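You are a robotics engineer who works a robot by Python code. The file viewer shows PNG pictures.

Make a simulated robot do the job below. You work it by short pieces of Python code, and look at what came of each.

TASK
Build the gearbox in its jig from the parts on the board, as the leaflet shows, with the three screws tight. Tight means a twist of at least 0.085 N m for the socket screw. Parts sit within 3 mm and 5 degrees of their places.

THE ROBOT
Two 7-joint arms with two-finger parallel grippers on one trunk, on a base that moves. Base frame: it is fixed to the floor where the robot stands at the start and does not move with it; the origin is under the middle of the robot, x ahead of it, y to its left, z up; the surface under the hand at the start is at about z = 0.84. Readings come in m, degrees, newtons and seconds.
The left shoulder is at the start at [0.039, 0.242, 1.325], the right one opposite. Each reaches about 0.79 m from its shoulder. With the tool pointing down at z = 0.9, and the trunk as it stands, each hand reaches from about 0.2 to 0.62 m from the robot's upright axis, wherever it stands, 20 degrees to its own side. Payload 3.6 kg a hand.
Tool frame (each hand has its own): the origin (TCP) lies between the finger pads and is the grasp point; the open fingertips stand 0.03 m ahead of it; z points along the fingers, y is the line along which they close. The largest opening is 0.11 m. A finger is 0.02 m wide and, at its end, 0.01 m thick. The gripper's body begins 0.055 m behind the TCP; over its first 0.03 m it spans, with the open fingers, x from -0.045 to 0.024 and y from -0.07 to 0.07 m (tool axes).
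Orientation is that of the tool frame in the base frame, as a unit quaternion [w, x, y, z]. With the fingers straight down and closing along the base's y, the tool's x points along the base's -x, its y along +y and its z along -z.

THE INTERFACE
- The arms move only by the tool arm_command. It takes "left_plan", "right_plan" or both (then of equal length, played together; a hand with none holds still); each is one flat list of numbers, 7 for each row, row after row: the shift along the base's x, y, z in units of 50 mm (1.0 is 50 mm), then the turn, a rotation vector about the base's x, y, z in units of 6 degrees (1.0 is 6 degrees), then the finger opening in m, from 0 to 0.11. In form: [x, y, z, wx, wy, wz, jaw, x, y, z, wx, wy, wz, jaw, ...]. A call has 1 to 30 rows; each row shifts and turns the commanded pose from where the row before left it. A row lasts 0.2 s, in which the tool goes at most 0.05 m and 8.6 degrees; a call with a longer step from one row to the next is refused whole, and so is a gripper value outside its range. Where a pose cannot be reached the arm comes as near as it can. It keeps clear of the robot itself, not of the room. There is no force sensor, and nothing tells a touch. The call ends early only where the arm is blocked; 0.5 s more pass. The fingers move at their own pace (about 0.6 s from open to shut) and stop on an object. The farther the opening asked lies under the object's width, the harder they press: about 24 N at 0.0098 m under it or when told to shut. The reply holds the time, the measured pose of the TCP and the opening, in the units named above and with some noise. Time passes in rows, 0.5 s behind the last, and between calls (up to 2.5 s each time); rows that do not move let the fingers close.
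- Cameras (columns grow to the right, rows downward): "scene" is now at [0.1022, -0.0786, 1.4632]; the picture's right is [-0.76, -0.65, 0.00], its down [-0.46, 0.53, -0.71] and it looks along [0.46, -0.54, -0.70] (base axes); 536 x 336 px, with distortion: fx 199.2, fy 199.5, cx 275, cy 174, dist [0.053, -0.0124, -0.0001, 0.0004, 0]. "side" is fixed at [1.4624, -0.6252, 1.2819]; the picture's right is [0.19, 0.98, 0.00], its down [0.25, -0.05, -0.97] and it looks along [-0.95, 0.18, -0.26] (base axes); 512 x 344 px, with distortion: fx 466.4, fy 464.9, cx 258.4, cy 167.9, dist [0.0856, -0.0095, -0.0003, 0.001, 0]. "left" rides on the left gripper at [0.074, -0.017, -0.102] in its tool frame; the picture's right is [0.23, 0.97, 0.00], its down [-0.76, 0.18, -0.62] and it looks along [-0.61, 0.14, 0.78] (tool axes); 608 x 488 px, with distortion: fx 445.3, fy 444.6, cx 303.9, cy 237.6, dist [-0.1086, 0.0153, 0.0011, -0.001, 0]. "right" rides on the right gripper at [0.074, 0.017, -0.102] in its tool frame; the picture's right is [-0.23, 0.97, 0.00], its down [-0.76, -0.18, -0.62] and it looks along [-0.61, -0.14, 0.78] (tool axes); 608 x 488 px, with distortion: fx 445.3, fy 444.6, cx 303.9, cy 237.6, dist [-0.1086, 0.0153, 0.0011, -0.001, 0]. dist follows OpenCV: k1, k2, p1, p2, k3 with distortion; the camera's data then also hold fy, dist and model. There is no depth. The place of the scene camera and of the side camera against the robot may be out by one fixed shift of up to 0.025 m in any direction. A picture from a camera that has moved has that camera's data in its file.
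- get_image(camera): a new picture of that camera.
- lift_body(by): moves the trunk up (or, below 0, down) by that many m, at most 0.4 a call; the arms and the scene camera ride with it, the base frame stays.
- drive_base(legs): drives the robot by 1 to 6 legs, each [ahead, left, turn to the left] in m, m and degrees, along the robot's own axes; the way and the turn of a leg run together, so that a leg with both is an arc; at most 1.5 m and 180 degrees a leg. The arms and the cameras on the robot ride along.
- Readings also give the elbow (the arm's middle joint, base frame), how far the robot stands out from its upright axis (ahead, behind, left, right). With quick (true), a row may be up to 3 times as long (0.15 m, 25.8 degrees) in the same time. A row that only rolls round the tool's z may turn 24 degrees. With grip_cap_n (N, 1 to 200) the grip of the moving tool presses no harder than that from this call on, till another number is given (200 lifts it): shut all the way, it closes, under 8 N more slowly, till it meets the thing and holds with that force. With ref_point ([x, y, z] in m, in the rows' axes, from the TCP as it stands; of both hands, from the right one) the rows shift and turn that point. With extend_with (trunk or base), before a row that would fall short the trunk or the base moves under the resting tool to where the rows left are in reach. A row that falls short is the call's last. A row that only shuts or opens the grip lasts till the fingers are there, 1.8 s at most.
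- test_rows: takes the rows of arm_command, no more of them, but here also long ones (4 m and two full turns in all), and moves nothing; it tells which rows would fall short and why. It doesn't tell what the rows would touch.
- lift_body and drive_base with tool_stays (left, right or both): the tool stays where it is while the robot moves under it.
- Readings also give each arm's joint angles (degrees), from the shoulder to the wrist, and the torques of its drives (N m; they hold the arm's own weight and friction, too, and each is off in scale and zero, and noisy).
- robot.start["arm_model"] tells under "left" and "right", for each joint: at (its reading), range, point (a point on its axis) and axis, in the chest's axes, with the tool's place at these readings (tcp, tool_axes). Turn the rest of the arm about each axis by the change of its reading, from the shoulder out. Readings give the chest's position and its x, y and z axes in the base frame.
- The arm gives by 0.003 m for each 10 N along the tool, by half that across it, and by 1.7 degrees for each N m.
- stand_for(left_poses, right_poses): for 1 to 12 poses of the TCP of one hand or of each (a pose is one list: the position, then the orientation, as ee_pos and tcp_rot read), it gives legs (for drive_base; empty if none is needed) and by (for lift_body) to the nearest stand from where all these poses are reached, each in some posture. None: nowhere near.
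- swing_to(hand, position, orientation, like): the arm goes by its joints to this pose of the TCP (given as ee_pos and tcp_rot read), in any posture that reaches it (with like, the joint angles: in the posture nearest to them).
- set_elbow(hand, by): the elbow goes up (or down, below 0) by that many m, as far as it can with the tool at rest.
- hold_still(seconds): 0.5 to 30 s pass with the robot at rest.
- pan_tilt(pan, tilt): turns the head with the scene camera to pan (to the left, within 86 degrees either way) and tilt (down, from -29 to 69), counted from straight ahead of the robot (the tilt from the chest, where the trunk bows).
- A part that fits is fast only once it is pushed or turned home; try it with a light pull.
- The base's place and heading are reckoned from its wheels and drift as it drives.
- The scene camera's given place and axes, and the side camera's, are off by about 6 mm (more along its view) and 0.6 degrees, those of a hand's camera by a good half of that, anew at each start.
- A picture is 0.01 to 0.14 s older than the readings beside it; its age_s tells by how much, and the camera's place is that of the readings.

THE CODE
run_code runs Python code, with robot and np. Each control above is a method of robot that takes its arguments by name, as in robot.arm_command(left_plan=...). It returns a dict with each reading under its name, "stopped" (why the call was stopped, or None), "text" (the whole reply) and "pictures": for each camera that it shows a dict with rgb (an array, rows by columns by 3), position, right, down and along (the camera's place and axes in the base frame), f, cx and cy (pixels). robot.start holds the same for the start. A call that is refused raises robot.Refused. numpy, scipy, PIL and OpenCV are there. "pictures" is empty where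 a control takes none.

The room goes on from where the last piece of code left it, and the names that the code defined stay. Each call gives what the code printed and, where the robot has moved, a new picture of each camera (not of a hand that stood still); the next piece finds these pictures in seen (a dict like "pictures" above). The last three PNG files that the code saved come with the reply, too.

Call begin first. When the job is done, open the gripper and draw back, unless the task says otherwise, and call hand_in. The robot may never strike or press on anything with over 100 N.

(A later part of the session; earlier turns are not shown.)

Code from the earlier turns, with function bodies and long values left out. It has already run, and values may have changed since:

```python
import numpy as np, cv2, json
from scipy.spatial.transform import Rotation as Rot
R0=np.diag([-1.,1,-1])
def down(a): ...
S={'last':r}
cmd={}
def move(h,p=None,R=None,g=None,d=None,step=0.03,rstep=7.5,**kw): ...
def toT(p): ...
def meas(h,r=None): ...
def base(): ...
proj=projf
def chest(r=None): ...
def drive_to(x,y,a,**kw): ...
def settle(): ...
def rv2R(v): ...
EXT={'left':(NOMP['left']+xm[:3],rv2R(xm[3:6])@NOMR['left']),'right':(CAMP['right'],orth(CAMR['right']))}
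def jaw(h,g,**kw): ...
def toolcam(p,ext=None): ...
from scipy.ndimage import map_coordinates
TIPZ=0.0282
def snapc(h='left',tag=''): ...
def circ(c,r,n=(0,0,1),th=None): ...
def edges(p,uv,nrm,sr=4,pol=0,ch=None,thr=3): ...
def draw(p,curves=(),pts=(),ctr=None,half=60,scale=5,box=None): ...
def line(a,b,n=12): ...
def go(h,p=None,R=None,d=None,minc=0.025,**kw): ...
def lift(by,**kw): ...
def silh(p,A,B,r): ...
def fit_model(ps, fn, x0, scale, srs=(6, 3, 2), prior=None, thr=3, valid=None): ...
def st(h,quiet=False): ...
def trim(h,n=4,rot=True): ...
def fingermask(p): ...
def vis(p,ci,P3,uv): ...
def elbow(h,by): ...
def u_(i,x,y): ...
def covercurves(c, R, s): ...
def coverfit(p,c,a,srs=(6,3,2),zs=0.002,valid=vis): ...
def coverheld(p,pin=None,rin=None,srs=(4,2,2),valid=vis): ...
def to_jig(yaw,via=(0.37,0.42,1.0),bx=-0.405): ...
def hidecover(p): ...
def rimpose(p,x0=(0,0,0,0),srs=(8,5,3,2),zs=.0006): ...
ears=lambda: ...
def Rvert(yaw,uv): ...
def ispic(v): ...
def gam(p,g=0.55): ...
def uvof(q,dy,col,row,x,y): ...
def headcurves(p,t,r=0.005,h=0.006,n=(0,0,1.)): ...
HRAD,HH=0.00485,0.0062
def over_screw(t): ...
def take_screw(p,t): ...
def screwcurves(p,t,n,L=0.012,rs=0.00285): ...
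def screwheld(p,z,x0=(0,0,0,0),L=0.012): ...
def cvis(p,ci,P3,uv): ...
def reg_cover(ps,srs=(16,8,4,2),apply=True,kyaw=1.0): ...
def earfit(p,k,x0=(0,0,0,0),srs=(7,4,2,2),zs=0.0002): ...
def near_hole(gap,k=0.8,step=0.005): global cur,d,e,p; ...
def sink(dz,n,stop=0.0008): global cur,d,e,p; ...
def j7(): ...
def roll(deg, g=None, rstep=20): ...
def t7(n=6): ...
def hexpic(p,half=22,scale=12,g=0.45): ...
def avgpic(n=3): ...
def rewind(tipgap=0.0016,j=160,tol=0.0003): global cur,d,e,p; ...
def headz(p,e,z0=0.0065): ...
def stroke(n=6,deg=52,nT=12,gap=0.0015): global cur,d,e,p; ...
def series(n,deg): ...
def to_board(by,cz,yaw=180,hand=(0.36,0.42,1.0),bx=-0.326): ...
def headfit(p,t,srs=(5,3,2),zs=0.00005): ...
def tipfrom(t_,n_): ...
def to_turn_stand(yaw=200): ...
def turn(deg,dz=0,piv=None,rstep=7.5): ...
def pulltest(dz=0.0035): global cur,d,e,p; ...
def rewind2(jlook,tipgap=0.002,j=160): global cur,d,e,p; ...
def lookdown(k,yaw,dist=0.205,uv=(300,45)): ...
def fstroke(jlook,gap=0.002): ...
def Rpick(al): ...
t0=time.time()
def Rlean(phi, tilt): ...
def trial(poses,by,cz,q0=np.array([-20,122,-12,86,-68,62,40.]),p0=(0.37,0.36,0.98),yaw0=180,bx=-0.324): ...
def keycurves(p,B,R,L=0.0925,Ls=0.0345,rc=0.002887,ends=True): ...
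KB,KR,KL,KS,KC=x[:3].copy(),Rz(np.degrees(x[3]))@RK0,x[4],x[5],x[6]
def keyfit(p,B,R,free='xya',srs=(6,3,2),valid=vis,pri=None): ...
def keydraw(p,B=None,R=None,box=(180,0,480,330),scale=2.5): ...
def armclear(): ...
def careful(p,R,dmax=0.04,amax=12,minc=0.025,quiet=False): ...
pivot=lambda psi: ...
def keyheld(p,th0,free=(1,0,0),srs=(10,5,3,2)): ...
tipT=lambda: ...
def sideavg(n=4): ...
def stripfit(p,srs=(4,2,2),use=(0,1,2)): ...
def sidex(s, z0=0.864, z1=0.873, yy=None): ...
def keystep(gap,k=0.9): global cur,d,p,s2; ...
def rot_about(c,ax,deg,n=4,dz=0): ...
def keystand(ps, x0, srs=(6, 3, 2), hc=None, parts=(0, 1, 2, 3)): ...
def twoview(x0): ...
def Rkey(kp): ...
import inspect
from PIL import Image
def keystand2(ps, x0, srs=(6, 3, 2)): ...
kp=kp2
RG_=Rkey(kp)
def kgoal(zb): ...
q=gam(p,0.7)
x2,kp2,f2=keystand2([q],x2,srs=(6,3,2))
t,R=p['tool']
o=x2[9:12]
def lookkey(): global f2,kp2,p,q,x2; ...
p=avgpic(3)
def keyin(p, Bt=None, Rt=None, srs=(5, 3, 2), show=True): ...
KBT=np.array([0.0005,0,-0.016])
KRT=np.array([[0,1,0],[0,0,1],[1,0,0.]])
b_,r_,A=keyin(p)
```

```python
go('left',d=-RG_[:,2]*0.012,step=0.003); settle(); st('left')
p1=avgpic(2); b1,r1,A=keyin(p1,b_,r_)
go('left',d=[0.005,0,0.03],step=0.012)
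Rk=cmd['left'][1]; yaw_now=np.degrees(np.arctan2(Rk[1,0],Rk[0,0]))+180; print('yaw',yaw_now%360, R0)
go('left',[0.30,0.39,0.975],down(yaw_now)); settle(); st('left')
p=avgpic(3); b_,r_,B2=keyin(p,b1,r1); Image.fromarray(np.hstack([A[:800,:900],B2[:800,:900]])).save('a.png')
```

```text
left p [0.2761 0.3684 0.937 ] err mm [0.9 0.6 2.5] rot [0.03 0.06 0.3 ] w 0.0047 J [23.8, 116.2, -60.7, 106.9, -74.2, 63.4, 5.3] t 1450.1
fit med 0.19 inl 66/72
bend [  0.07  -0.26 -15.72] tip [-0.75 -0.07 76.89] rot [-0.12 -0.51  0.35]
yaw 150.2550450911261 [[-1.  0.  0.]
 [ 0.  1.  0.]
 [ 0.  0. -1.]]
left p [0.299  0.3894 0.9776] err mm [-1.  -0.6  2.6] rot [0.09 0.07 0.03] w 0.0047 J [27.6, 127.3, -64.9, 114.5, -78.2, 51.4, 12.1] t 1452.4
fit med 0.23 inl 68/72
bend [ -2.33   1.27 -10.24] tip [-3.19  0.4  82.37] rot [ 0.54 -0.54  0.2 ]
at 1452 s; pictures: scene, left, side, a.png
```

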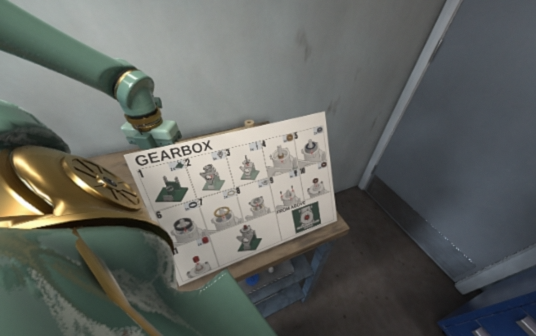

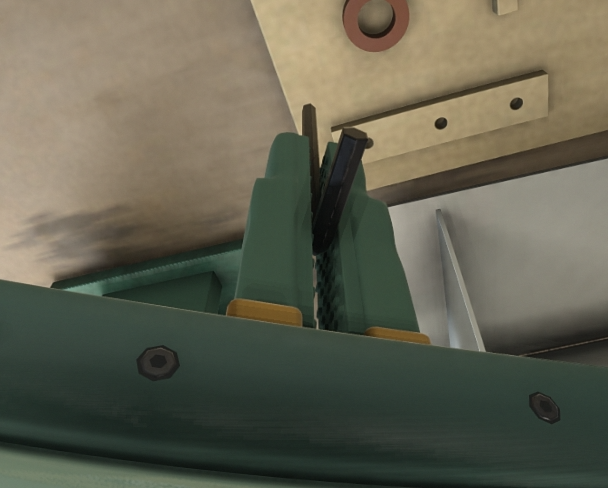

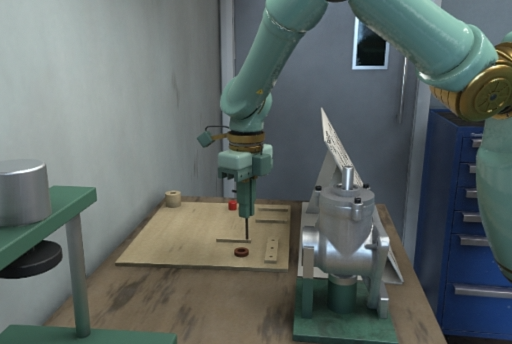

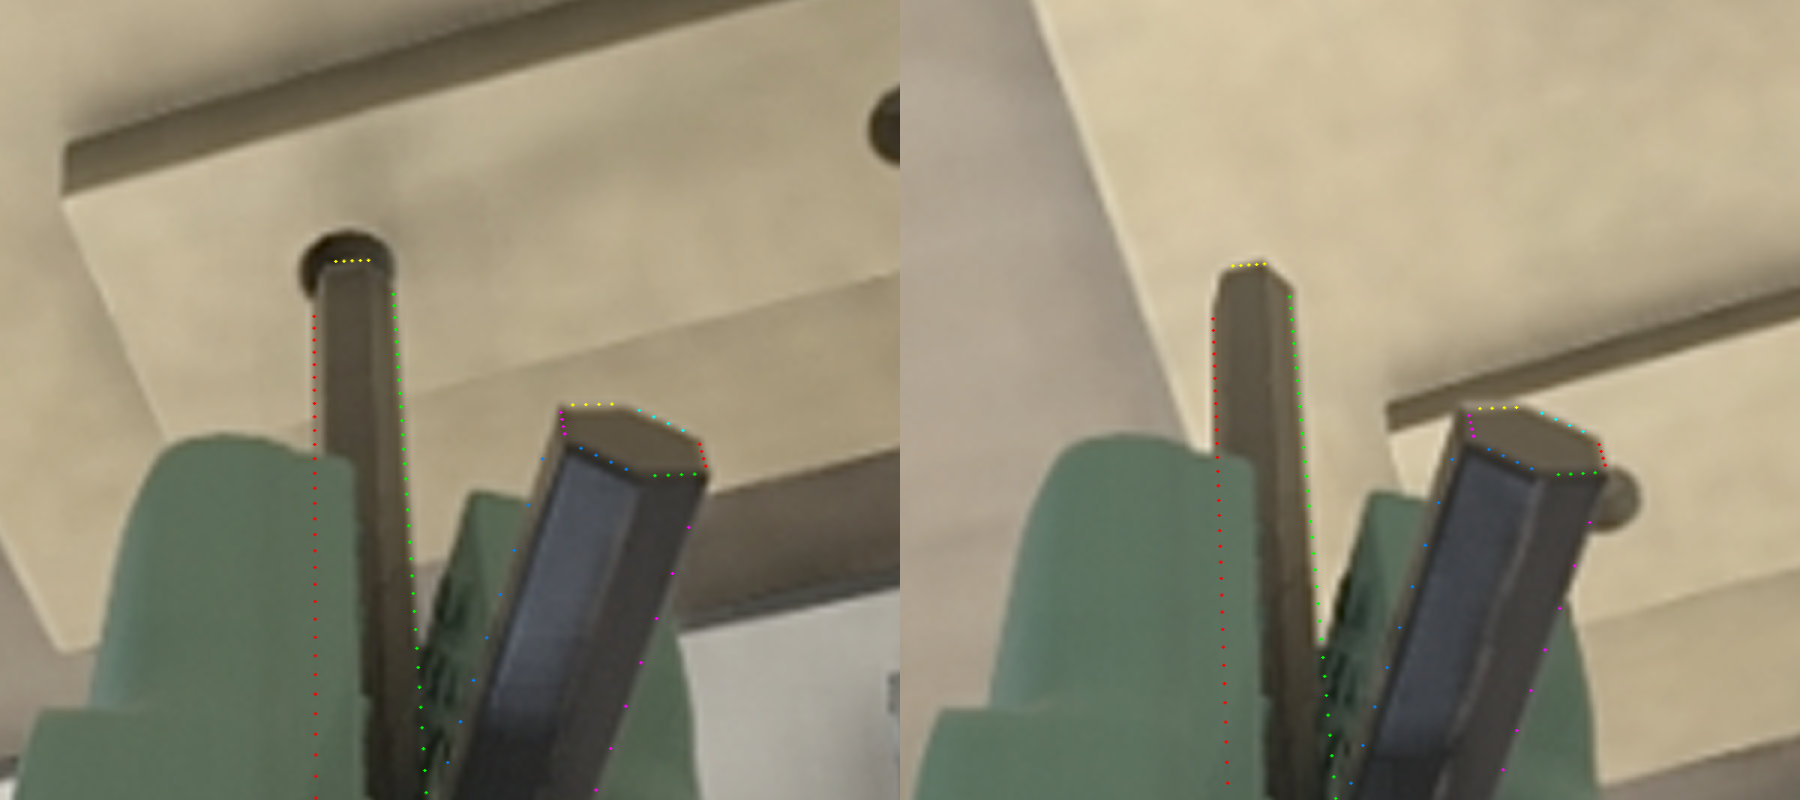

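```python
go('left',[0.38,0.42,0.965],down(150)); settle(); st('left')
SS=[]
def sidekey(s,t,R,zs=np.linspace(0.036,0.070,12)):
    # lateral place of the key's long arm against the tool's axis, in the side picture
    g=s['rgb'].astype(float).mean(2); view=t-s['position']; e=np.cross(R[:,2],view); e/=np.linalg.norm(e); xs=np.arange(-0.010,0.0101,0.0002); out=[]
    for z in zs:
        uv=proj(s,t+R[:,2]*z+xs[:,None]*e); v=map_coordinates(g,[uv[:,1],uv[:,0]],order=3); bg=np.linspace(v[:8].mean(),v[-8:].mean(),len(v)); w=np.clip((bg-v)/bg-0.1,0,None); out.append((w*xs).sum()/w.sum())
    return np.array(out),e
ims=[]
for k,dg in enumerate((0,90,-180,-90,180)):
    if dg: roll(dg); settle()
    s=sideavg(4); t,R=meas('left'); 
    if k==0: t0,R00=np.mean([(settle(),meas('left')[0])[1] for _ in range(4)],0),cmd['left'][1].copy()
    o,e=sidekey(s,t0,R00); SS.append((s,o,e,cmd['left'][1].copy())); print(np.round(S['last']['left_joint angles'],1),np.round(cmd['left'][1].T@e,2),np.round(o*1000,2))
    ims.append(draw(s,[],pts=[t0+R00[:,2]*0.0765,t0+R00[:,2]*TIPZ],ctr=t0+R00[:,2]*0.03,half=24,scale=8))
Image.fromarray(np.hstack(ims)).save('a.png')
```

```text
left p [0.3802 0.4219 0.9692] err mm [0.2 1.9 4.2] rot [0.09 0.07 0.28] w 0.0047 J [28.4, 119.5, -67.1, 93.3, -72.5, 59.2, -7.6] t 1454.0
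[ 28.4 119.5 -67.1  93.3 -72.5  59.2  -7.6] [-0.73  0.68  0.  ] [0.34 0.42 0.38 0.47 0.38 0.33 0.3  0.27 0.2  0.23 0.25 0.31]
[ 19.6 121.7 -64.7  93.5 -63.   53.6  79.3] [-0.68 -0.73  0.  ] [0.67 0.62 0.51 0.55 0.51 0.42 0.44 0.39 0.38 0.4  0.48 0.5 ]
[ 35.1 118.  -69.4  93.4 -78.6  62.6 -95.9] [0.68 0.73 0.  ] [ 0.07 -0.22 -0.19 -0.16 -0.21 -0.23 -0.25 -0.27 -0.38 -0.42 -0.47 -0.51]
DEVIATION [ 0.0003 -0.0005  0.0021] 12.745707368399309 time: 1462.0
left_ee_pos: [0.7059, -0.5849, 0.9671]
left_tcp_rot: [0.0, 0.868, 0.496, -0.001]
left_grip_width: 0.0047
left_joint angles: [48.5, 116.3, -74.9, 93.7, -88.9, 70.1, -172.5]
left_joint torques: [0.91, 11.18, 6.06, -1.76, 0.14, 0.04, 0.09]
left_elbow: [0.909, -0.4259, 1.2918]
left hand out of reach, approached as far as the arm can: row 5 (row 5: joint 7 at its end (1 is at the shoulder); short by 0.001 m and 13.0 degrees)
right_ee_pos: [0.46, 0.4343, 1.14]
right_tcp_rot: [0.0, 0.998, 0.065, 0.001]
right_grip_width: 0.11
right_joint angles: [102.4, 83.3, -67.8, 126.6, 164.8, -144.3, 103.9]
right_joint torques: [7.37, -1.23, 6.0, -1.6, -0.1, 0.08, 0.01]
right_elbow: [0.6421, 0.6331, 1.2195]
left joints allow a turn about the tool's z of: [0.0, -340.0]
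trunk travel left (down, up): [-0.319, 0.444]
robot x, y, heading: [0.8357, 0.1036, -173.1]
stands out: [0.386, 0.293, 0.727, 0.616]
chest position: [0.7894, 0.0984, 1.2056]
chest axes: [[-0.9832, -0.1269, -0.1314], [0.128, -0.9918, -0.0004], [-0.1303, -0.0172, 0.9913]]
head pan, tilt: [45.0, 45.1]
Traceback (most recent call last):
  File "code222", line 11, in <module>
    if dg: roll(dg); settle()
           ~~~~^^^^
  File "code171", line 6, in roll
    return send('left',[[0,0,0,*(ax*deg/n/6),g]]*n)
  File "code17", line 21, in send
    print('DEVIATION',pm-p,ea,r['text']); raise RuntimeError('deviation')
                                          ^^^^^^^^^^^^^^^^^^^^^^^^^^^^^^^
RuntimeError: deviation
at 1462 s; pictures: scene, left, side
```

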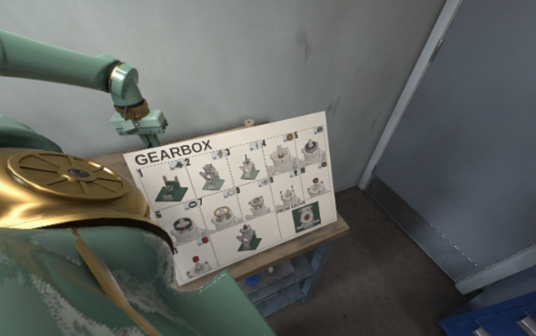

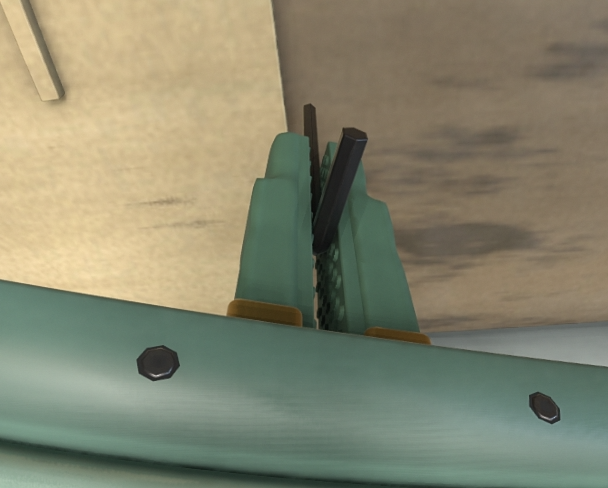

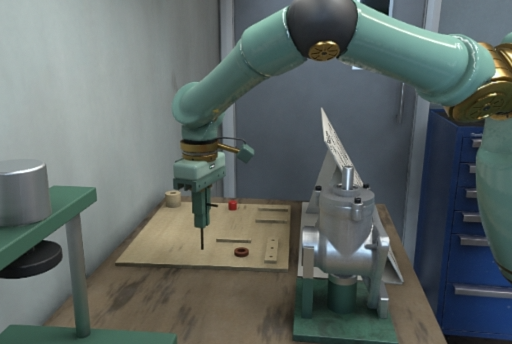

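```python
Rm=meas('left')[1]; yw=(np.degrees(np.arctan2(Rm[1,0],Rm[0,0]))+180)%360; print(yw)
cmd['left']=(cmd['left'][0],Rm); 
roll(193); settle(); st('left'); Rm=meas('left')[1]; print((np.degrees(np.arctan2(Rm[1,0],Rm[0,0]))+180)%360)
ims=[draw(s_,[],pts=[t0+R00[:,2]*0.0765,t0+R00[:,2]*TIPZ],ctr=t0+R00[:,2]*0.04,half=24,scale=12) for s_,_,_,_ in SS]
Image.fromarray(np.hstack(ims)).save('a.png')
for s_,o,e,_ in SS:
    g=s_['rgb'].astype(float).mean(2); zs=np.arange(0.060,0.092,0.0005); uv=proj(s_,t0+R00[:,2]*zs[:,None]+e*o[-1]); v=map_coordinates(g,[uv[:,1],uv[:,0]],order=3); h=(v[:10].mean()+v[-10:].mean())/2; print('tip half level at',np.interp(h,v[20:45],zs[20:45]))
```

```text
342.7452434635894
left p [0.3811 0.4191 0.9683] err mm [ 1.1 -0.9  3.3] rot [-0.16  0.14 -0.31] w 0.0047 J [48.3, 116.1, -74.8, 93.5, -88.5, 70.0, 20.2] t 1465.2
175.43647241809265
tip half level at 0.07705247522138922
tip half level at 0.07760223769456122
tip half level at 0.07826970326247117
at 1465 s; pictures: scene, left, side, a.png
```

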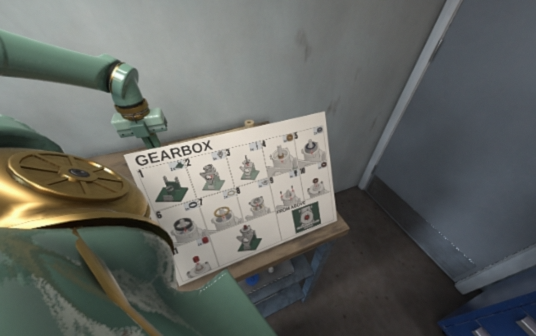

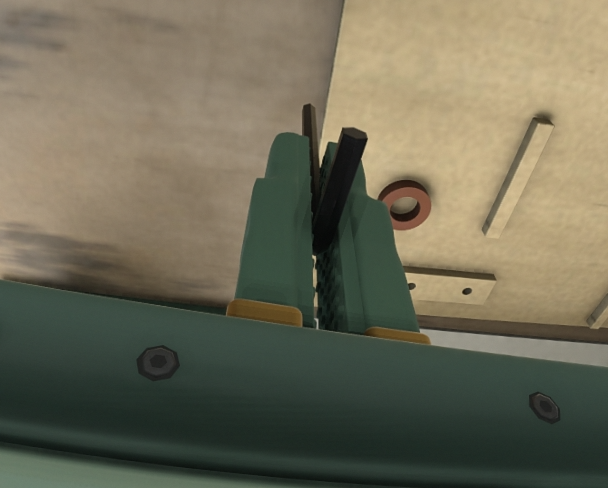

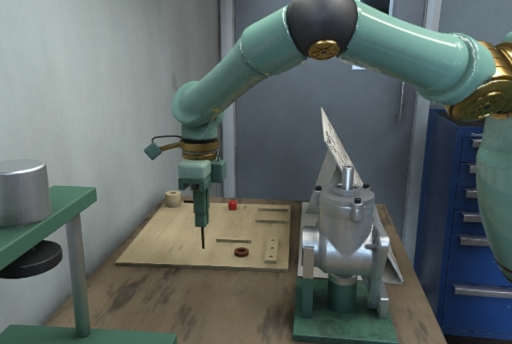

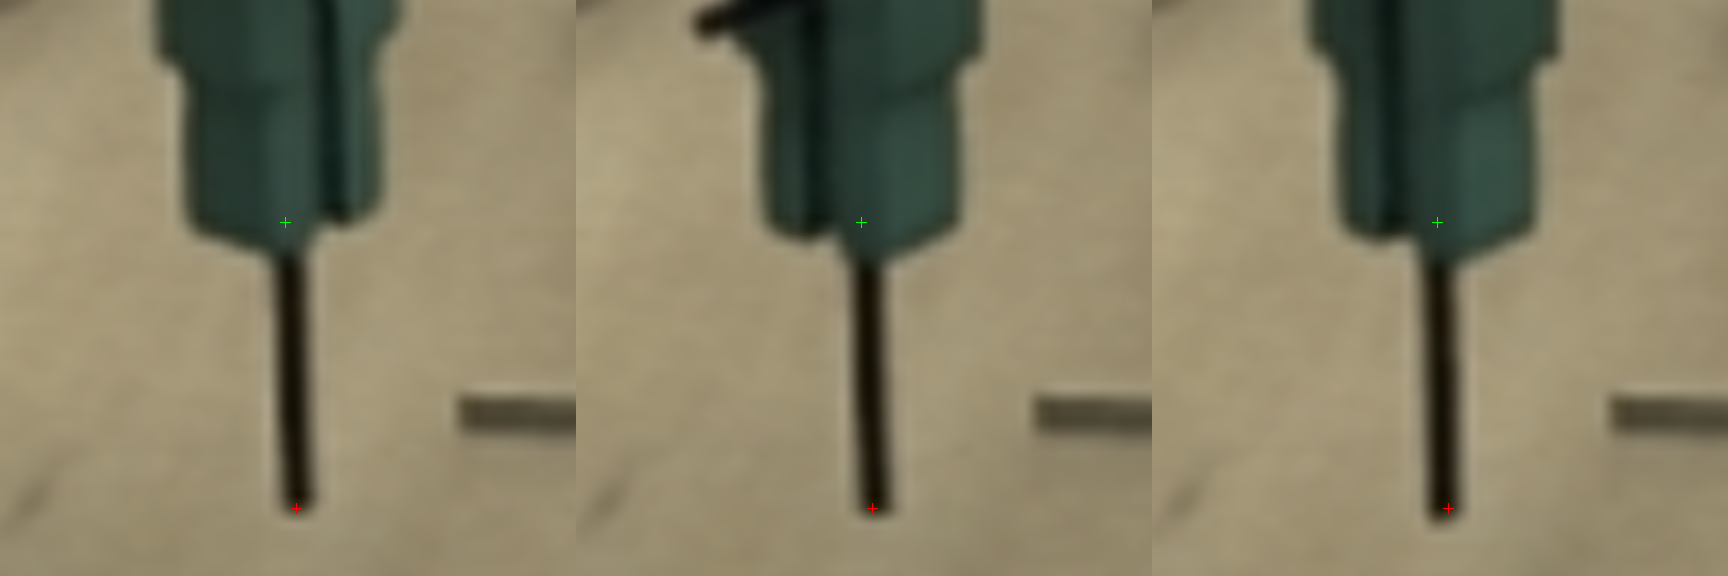

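```python
TIPK=np.array([-0.0006,-0.0001,0.0767]); KBT=np.array([0.0001,-0.0002,-0.0159])
go('left',[0.37,0.50,1.05],down(200)); print(np.round(S['last']['left_joint angles']),armclear())
lift(1.40-chest()[0][2]); drive_to(-0.44,0.52,-70); st('left')
go('left',[0.215,0.51,1.20],down(235)); settle(); st('left'); p=snapc(); im=reg_cover([p],kyaw=0.7); print('elbow',toT(S['last']['left_elbow']),armclear())
Image.fromarray(im).save('a.png')
```

```text
[ 50. 132. -76.  94. -82.  78.  27.] 0.15033494481718684
chest [-0.3176  0.381   1.4006] None []
base (array([-0.4423,  0.5237]), np.float64(-69.54)) None [0.38, 0.325, 0.786, 0.611] []
left p [0.245  0.6385 1.2473] err mm [0. 0. 0.] rot [0. 0. 0.] w 0.0047 J [23.5, 130.8, -68.6, 91.8, -64.1, 67.5, 27.2] t 1470.9
left p [0.2187 0.5052 1.198 ] err mm [ 3.7 -4.8 -2. ] rot [-0.13 -0.09  0.2 ] w 0.0047 J [1.8, 125.8, -46.1, 99.2, -64.5, 56.3, 87.0] t 1473.0
fit med 0.16 inl 119/130
cover shift [-2.76 -0.    0.61] yaw 1.33
frame -102.32132145936976 [ 0.3814 -0.1239  0.    ] base (array([-0.4393,  0.5325]), np.float64(-70.48))
elbow [0.0532 0.6594 1.5688] 0.09091243818446833
at 1473 s; pictures: scene, right, left, side, a.png
```

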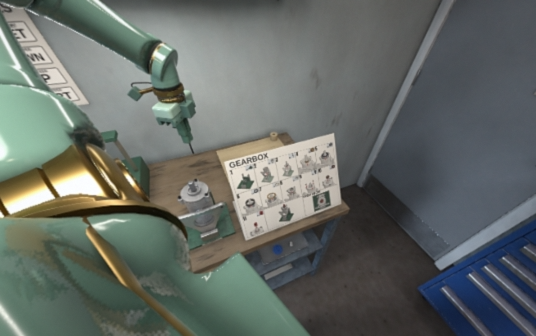

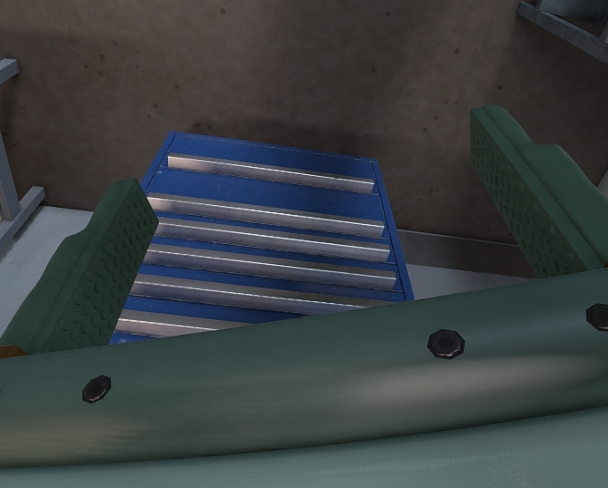

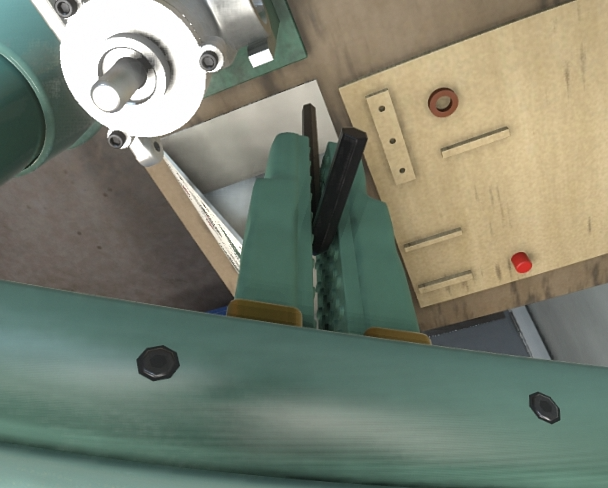

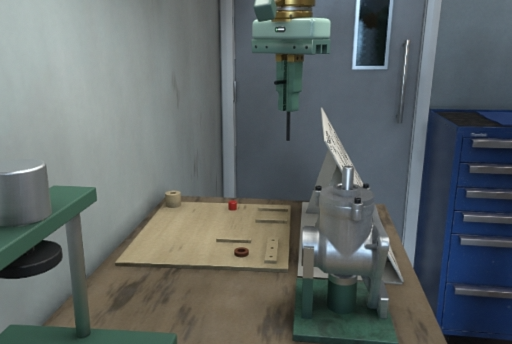

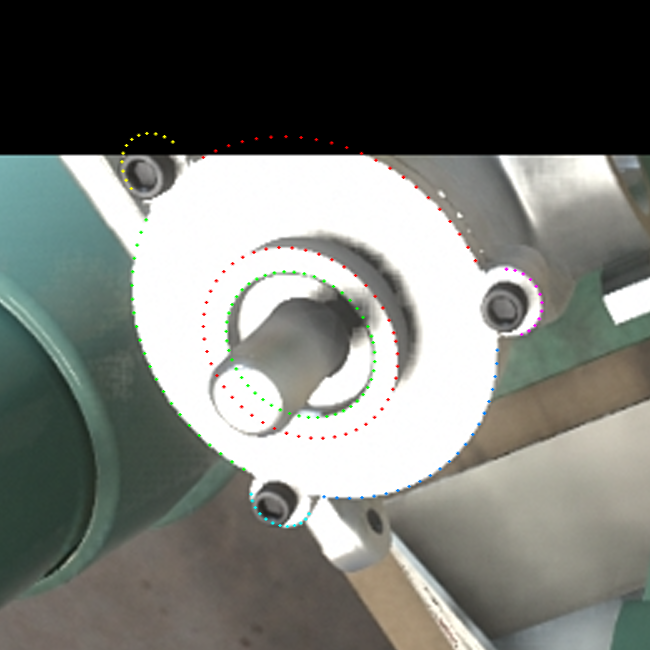

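```python
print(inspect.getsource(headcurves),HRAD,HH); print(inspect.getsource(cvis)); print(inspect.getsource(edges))
E=ears(); print(np.round(E,4))
def kpose(c,h,yaw): R=down(yaw); return np.array(c)+[0,0,h]-R@TIPK,R
HT=0.0060
go('left',*kpose(E[0]+[0,0,HT],0.05,280)); go('left',*kpose(E[0]+[0,0,HT],0.02,280),step=0.01); settle(); st('left'); print(armclear(),toT(S['last']['left_elbow']))
p=avgpic(3); Image.fromarray(np.hstack([draw(gam(p,0.6),[],ctr=E[0]+[0,0,HT],half=30,scale=14),draw(gam(p,0.6),[a for a,_ in headcurves(p,E[0]+[0,0,HT],HRAD,HH)],ctr=E[0]+[0,0,HT],half=30,scale=14)])).save('a.png')
```

```text
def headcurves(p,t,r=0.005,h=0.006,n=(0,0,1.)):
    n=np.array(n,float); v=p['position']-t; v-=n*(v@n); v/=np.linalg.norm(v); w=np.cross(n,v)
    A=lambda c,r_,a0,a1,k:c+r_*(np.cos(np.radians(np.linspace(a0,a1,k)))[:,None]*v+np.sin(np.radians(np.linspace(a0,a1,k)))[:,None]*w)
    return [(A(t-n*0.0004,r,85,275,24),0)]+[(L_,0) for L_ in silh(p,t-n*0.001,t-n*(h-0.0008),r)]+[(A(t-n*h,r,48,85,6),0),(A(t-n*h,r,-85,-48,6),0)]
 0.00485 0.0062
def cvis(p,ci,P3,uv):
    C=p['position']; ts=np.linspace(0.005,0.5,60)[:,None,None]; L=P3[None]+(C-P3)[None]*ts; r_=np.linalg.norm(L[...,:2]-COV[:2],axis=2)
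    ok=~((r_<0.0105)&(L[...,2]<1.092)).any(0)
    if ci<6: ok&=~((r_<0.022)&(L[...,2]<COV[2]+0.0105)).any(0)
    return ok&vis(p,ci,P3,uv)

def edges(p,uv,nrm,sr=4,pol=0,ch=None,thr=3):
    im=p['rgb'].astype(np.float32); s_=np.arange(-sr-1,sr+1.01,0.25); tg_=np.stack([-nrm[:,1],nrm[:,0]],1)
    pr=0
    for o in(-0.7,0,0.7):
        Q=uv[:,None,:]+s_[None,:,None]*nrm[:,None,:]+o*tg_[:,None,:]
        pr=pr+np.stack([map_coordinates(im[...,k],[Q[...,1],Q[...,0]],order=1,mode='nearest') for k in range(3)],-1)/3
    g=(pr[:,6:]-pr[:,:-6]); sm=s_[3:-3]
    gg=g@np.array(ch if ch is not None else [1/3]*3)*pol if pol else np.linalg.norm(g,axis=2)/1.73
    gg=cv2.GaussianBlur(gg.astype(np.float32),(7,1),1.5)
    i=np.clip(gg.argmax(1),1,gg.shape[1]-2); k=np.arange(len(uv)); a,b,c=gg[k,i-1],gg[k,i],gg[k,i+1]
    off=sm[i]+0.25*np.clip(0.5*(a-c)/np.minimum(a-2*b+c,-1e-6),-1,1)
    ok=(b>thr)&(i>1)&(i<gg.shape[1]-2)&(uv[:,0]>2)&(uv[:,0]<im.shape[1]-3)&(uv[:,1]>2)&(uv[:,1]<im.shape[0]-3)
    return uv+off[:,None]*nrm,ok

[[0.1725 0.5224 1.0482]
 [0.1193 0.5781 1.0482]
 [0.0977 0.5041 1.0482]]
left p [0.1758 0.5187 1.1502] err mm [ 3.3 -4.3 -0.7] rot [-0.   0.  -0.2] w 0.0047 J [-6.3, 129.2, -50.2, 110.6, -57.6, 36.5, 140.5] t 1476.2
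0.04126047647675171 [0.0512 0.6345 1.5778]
at 1476 s; pictures: scene, left, side, a.png
```

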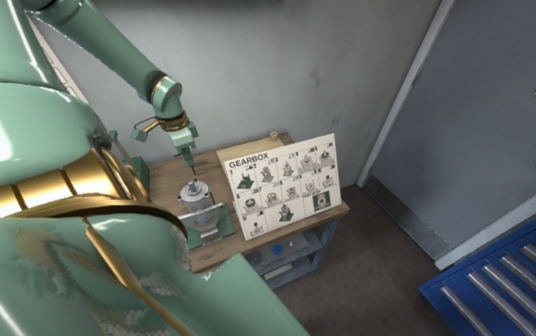

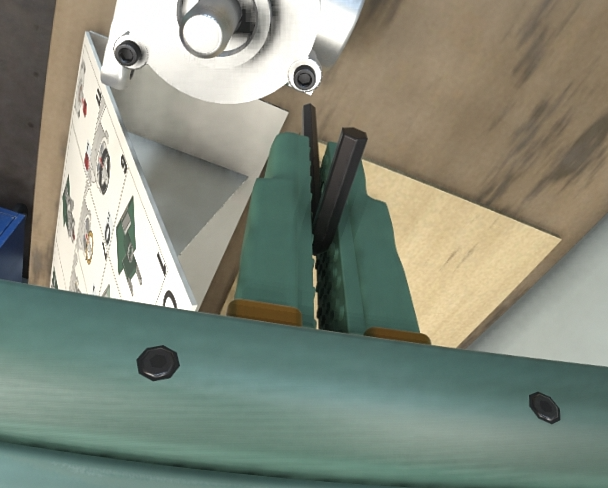

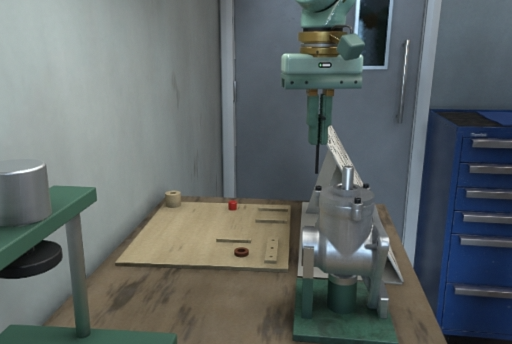

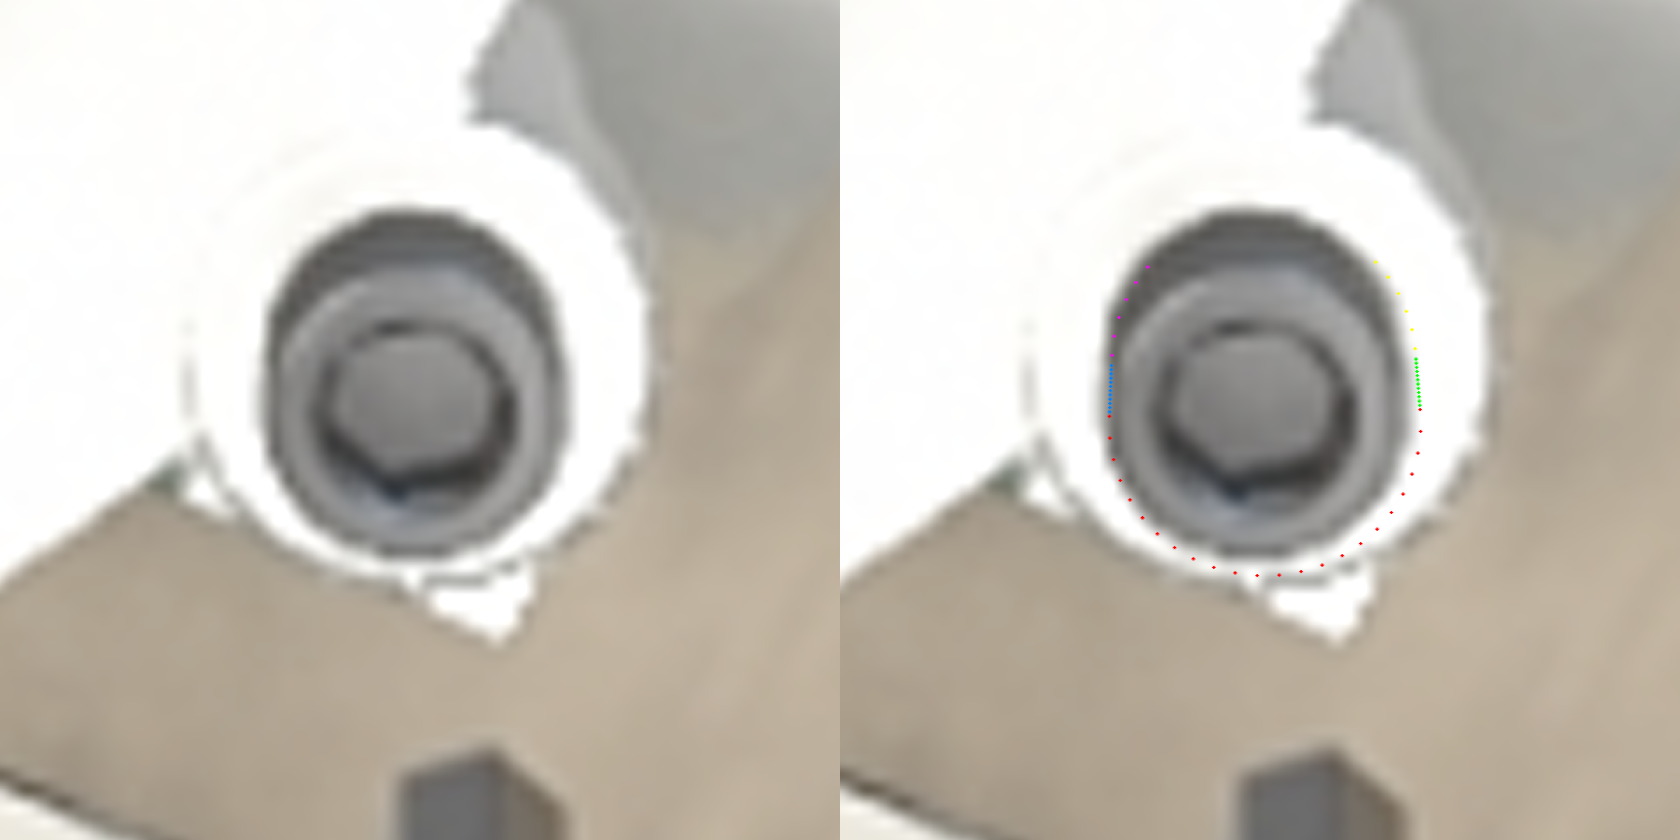

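```python
trim('left',1,rot=False); elbow('left',-0.04); print(armclear())
def keymask(p):
    c=toolcam(p); m=fingermask(p)
    for P3 in (np.vstack([circ(TIPK,0.0031),circ(KBT,0.0031)]),np.vstack([circ(KBT+[0,0,dz],0.003) for dz in(-.003,.003)]+[circ(KBT+[KS-0.002,0,dz],0.003) for dz in(-.003,.003)])):
        cv2.fillConvexPoly(m,cv2.convexHull(np.round(proj(c,P3)).astype(np.int32)),0)
    return cv2.erode(m,np.ones((3,3),np.uint8))
def sockfit(p,c0,srs=(6,3,2)):
    q=gam(p,0.7); q['fm']=keymask(p)
    def f(q,y):
        t=c0+[y[0],y[1],0]; v=q['position']-t; v[2]=0; v/=np.linalg.norm(v); w=np.cross([0,0,1.],v); r=HRAD+y[2]
        A=lambda c,a0,a1,k:c+r*(np.cos(np.radians(np.linspace(a0,a1,k)))[:,None]*v+np.sin(np.radians(np.linspace(a0,a1,k)))[:,None]*w)
        return [(A(t-[0,0,0.0004],95,265,24),0)]+[(L_,0) for L_ in silh(q,t-[0,0,0.001],t-[0,0,0.005],r)]+[(A(t-[0,0,0.0058],-85,85,24),0)]
    y=fit_model([q],f,[0,0,-0.0001],[.001]*3,srs=srs,prior=[.004,.004,.0002],valid=vis); c=c0+[y[0],y[1],0]; t,R=p['tool']; d=c-(t+R@TIPK)
    print('head',np.round(c*1000,2),'r %.2f'%((HRAD+y[2])*1000),'head - tip',np.round(d*1000,2)); return c,d,[a for a,_ in f(q,y)]
def rect(p,c,half=0.0065,n=520,g=0.6):
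    xs=np.linspace(-half,half,n); X,Y=np.meshgrid(xs,-xs); uv=proj(p,np.stack([c[0]+X.ravel(),c[1]+Y.ravel(),np.full(n*n,c[2])],1)).astype(np.float32).reshape(n,n,2)
    return cv2.remap(gam(p,g)['rgb'],uv[...,0],uv[...,1],cv2.INTER_CUBIC)
def hexang(p,c,dep=0.0035):
    q=gam(p,0.6); g=cv2.GaussianBlur(q['rgb'].astype(np.float32).mean(2),(0,0),0.4); v=p['position']-c; az=np.arctan2(v[1],v[0]); best=[]
    for dp in (dep-0.0008,dep-0.0004,dep,dep+0.0004):
      for ap in (0.0024,0.0026,0.0028):
        for a in np.arange(0,60,1.):
            sc=[]
            for k in range(6):
                th=np.radians(a+30+60*k)
                if np.cos(th-az)>-0.05: continue
                n_=np.array([np.cos(th),np.sin(th),0]); t_=np.array([-n_[1],n_[0],0]); P=c-[0,0,dp]+n_*ap+t_*np.linspace(-1,1,9)[:,None]*ap*0.55
                u1=proj(p,P-n_*0.0003); u2=proj(p,P+n_*0.0003); sc.append(np.mean(map_coordinates(g,[u1[:,1],u1[:,0]],order=1)-map_coordinates(g,[u2[:,1],u2[:,0]],order=1)))
            best.append((np.mean(sc),a,ap,dp))
    b=max(best); print('hexagon corner at',b); return b
def hexim(p,c,b):
    im=rect(p,c-[0,0,b[3]]); n=im.shape[0]
    for k in range(6):
        th=np.radians(b[1]+60*k); r=b[2]/np.cos(np.pi/6)/0.0065*n/2; cv2.circle(im,(int(n/2+r*np.cos(th)),int(n/2-r*np.sin(th))),3,(255,0,0),-1)
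    return im
p=avgpic(4); c,d,cs=sockfit(p,E[0]+[0,0,HT]); b=hexang(p,c)
Image.fromarray(np.hstack([draw(gam(p,0.6),cs,ctr=c,half=20,scale=13),hexim(p,c,b),rect(p,c)])).save('a.png')
```

```text
trim [ 3.3 -4.3 -0.7] [-0.  0. -0.] 1
None [0.0567 0.6909 1.5403] []
left p [0.1772 0.5197 1.1501] err mm [ 1.3  1.  -0.1] rot [ 0.   -0.    0.37] w 0.0047 J [12.5, 120.8, -55.2, 110.4, -80.7, 51.2, 149.3] t 1477.2
0.041713950600839364
fit med 0.12 inl 75/75
head [ 172.75  523.25 1054.2 ] r 4.80 head - tip [ -4.38   4.   -18.93]
hexagon corner at (np.float32(34.404037), np.float64(51.0), 0.0024, 0.0027)
at 1477 s; pictures: scene, side, a.png
```

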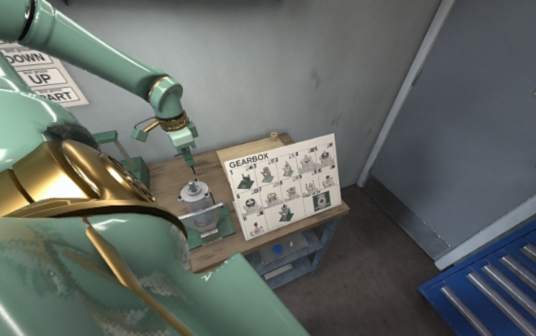

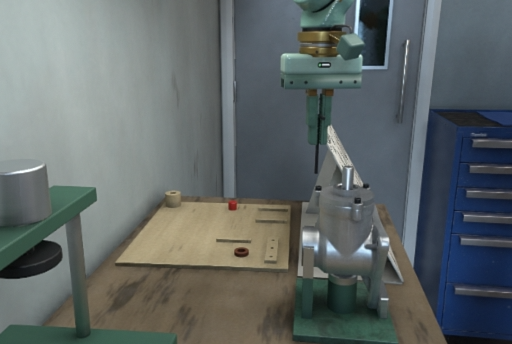

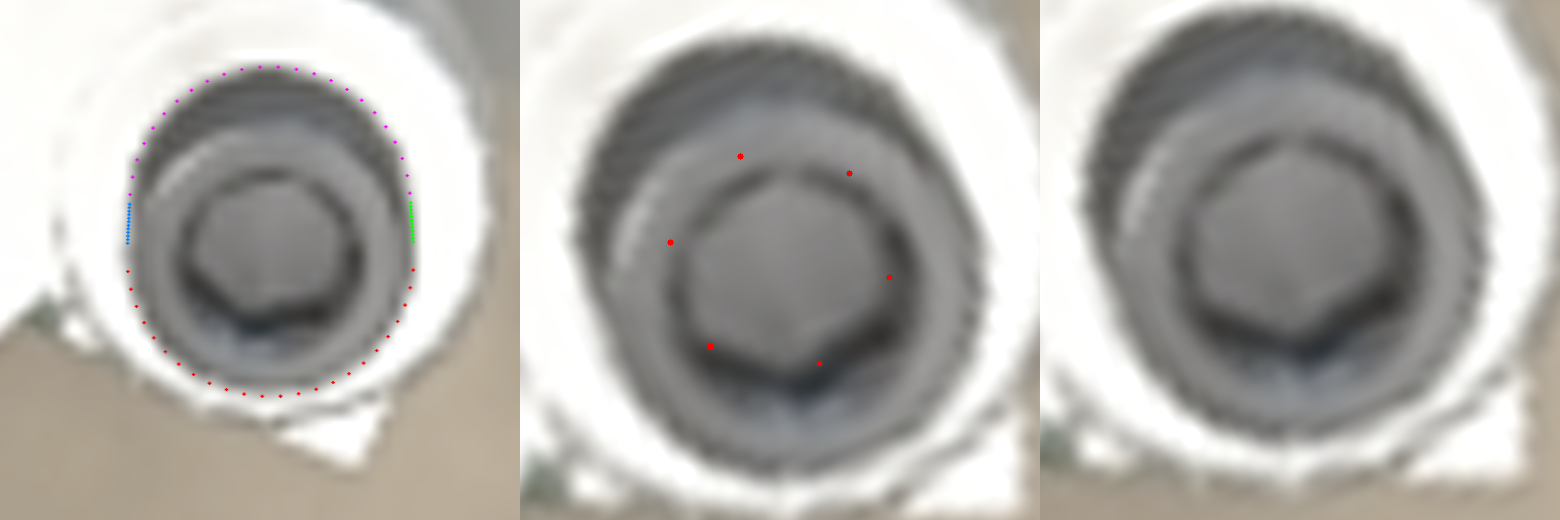

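```python
def hexang(p,c,deps=np.arange(0.0012,0.0033,0.0003),aps=(0.0024,0.0026,0.0028)):
    q=gam(p,0.6); g=cv2.GaussianBlur(q['rgb'].astype(np.float32).mean(2),(0,0),0.4); v=p['position']-c; az=np.arctan2(v[1],v[0]); best=[]
    for dp in deps:
      for ap in aps:
        for a in np.arange(0,60,1.5):
            th=np.radians(a+30+60*np.arange(6)); w=np.clip(-np.cos(th-az),0,None)**0.7; n_=np.stack([np.cos(th),np.sin(th),0*th],1); t_=np.stack([-n_[:,1],n_[:,0],0*th],1)
            P=c-[0,0,dp]+n_[:,None]*ap+t_[:,None]*np.linspace(-1,1,9)[None,:,None]*ap*0.55
            u1=proj(p,(P-n_[:,None]*0.0003).reshape(-1,3)); u2=proj(p,(P+n_[:,None]*0.0003).reshape(-1,3))
            sc=(map_coordinates(g,[u1[:,1],u1[:,0]],order=1)-map_coordinates(g,[u2[:,1],u2[:,0]],order=1)).reshape(6,9).mean(1)
            best.append((float((sc*w).sum()/w.sum()),float(a),ap,float(dp)))
    b=max(best); print('hexagon corner at',np.round(b,4)); return b
b=hexang(p,c)
Image.fromarray(np.hstack([hexim(p,c,b),rect(p,c)])).save('a.png')
```

```text
hexagon corner at [35.0487 40.5     0.0024  0.0027]
at 1477 s; pictures: a.png
```

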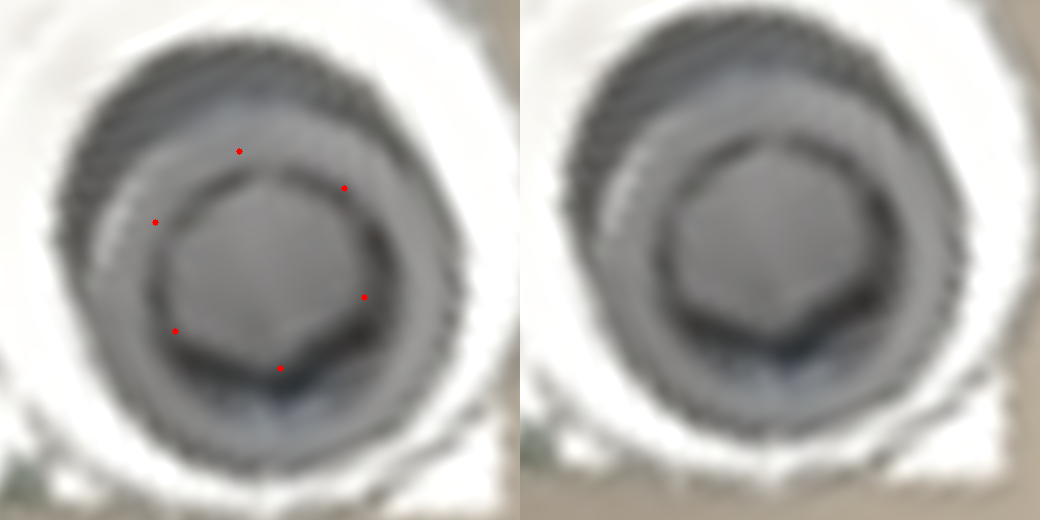

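```python
def keyservo(c0,h,yaw=None,n=3,tol=0.00025,d=None):
    global p
    for i in range(n+1):
        if d is not None:
            move('left',d=d+[0,0,h],R=None if yaw is None else down(yaw),step=0.006); settle()
        p=avgpic(2); c,d,cs=sockfit(p,c0,srs=(5,3,2)); c0=c
        if np.linalg.norm(d[:2])<tol and abs(d[2]+h)<0.001: break
    return c,d,draw(gam(p,0.6),cs,ctr=c,half=26,scale=10)
c,d,im=keyservo(c,0.004,278,d=d); st('left'); s=sideavg(3)
Image.fromarray(np.hstack([im,draw(s,[],ctr=c+[0,0,0.004],half=20,scale=13)])).save('a.png')
```

```text
fit med 0.08 inl 60/60
head [ 172.61  522.04 1054.2 ] r 4.83 head - tip [ 1.15 -0.31 -5.56]
fit med 0.05 inl 61/61
head [ 172.26  522.45 1054.2 ] r 4.79 head - tip [ 0.07 -0.42 -2.89]
fit med 0.08 inl 61/61
head [ 171.81  521.95 1054.2 ] r 4.80 head - tip [-0.18  0.03 -4.57]
left p [0.1724 0.522  1.1357] err mm [-0.3  0.1  0.9] rot [-0.13  0.09  0.08] w 0.0047 J [11.8, 119.5, -56.6, 110.8, -81.9, 48.6, 149.3] t 1481.3
at 1481 s; pictures: scene, left, side, a.png
```

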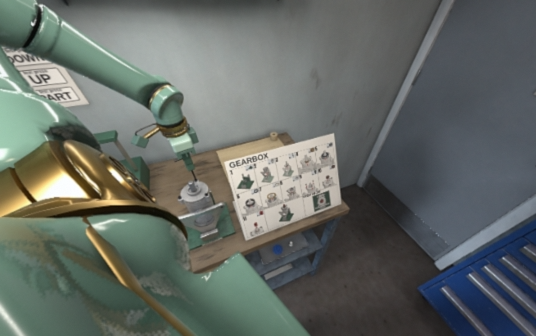

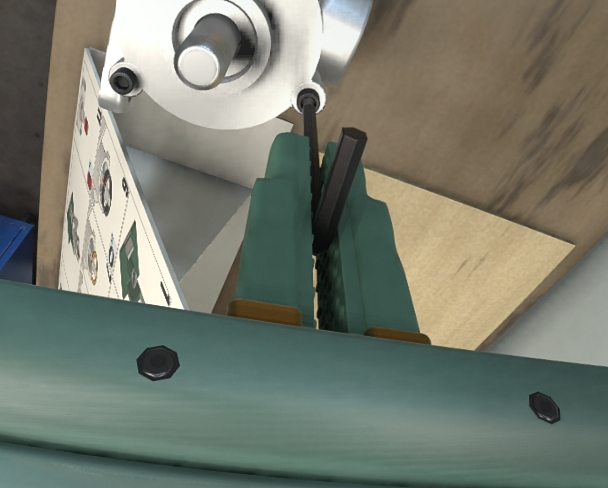

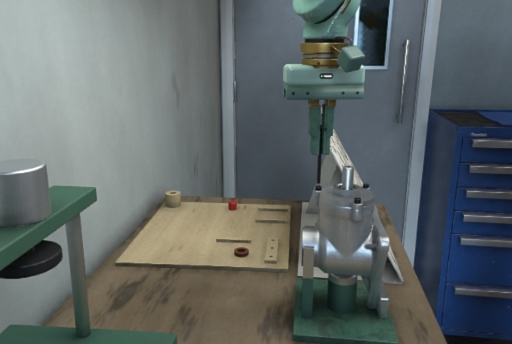

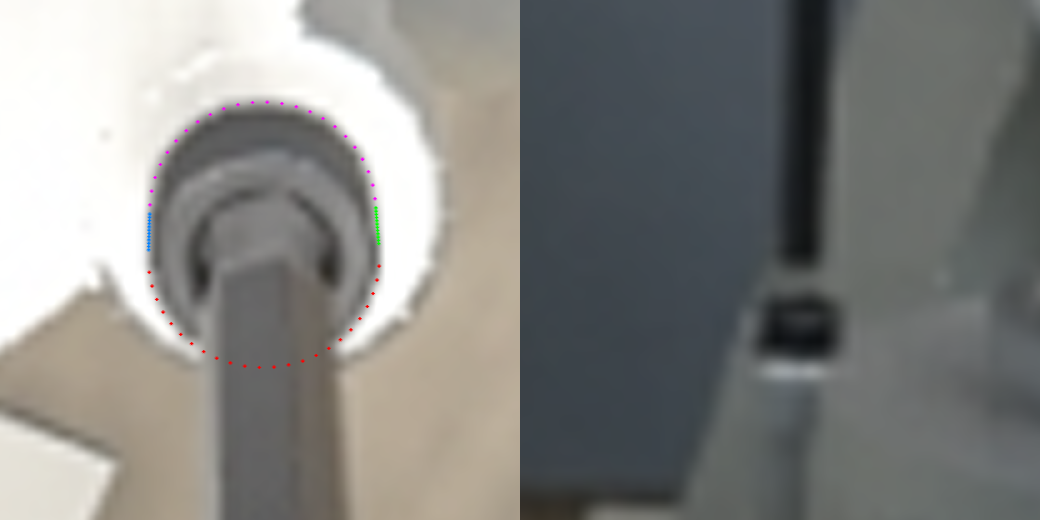

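```python
def keydepth(c0):
    global p
    p=avgpic(2); 
    import io,contextlib
    with contextlib.redirect_stdout(io.StringIO()): c,d,cs=sockfit(p,c0,srs=(5,3,2))
    t,R=p['tool']; dt=R.T@d; hd=TIPK+dt; ray=hd-EXT['left'][0]; k=(TIPK[0]-hd[0])/ray[0]; h2=hd+k*ray
    print('   depth by pose %.1f, by picture (if coaxial) %.1f, side offset %.2f | err'%(-dt[2]*1000,(TIPK[2]-h2[2])*1000,(h2[1]-TIPK[1])*1000),np.round((meas('left')[0]-cmd['left'][0])*1000,1),'w',S['last']['left_grip_width'])
    return draw(gam(p,0.6),[],ctr=c,half=20,scale=8)
ims=[]
for i in range(5):
    move('left',d=[0,0,-0.0015],step=0.0015); settle(); ims.append(keydepth(c))
s=sideavg(3); ims.append(draw(s,[],ctr=c+[0,0,0.004],half=16,scale=10))
Image.fromarray(np.hstack(ims)).save('a.png')
```

```text
depth by pose -3.5, by picture (if coaxial) -3.8, side offset -0.16 | err [-0.6  0.3  1.4] w 0.0047
   depth by pose -1.0, by picture (if coaxial) -3.0, side offset -0.21 | err [ 0.4  0.8 -0.3] w 0.0047
   depth by pose -0.5, by picture (if coaxial) -0.6, side offset 0.27 | err [-1.3  1.2  1.7] w 0.0047
   depth by pose 1.9, by picture (if coaxial) 0.9, side offset -0.02 | err [-1.2  1.4 -0.3] w 0.0047
   depth by pose 4.1, by picture (if coaxial) 3.8, side offset -0.00 | err [-0.  -0.3 -0.5] w 0.0047
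at 1486 s; pictures: scene, left, side, a.png
```

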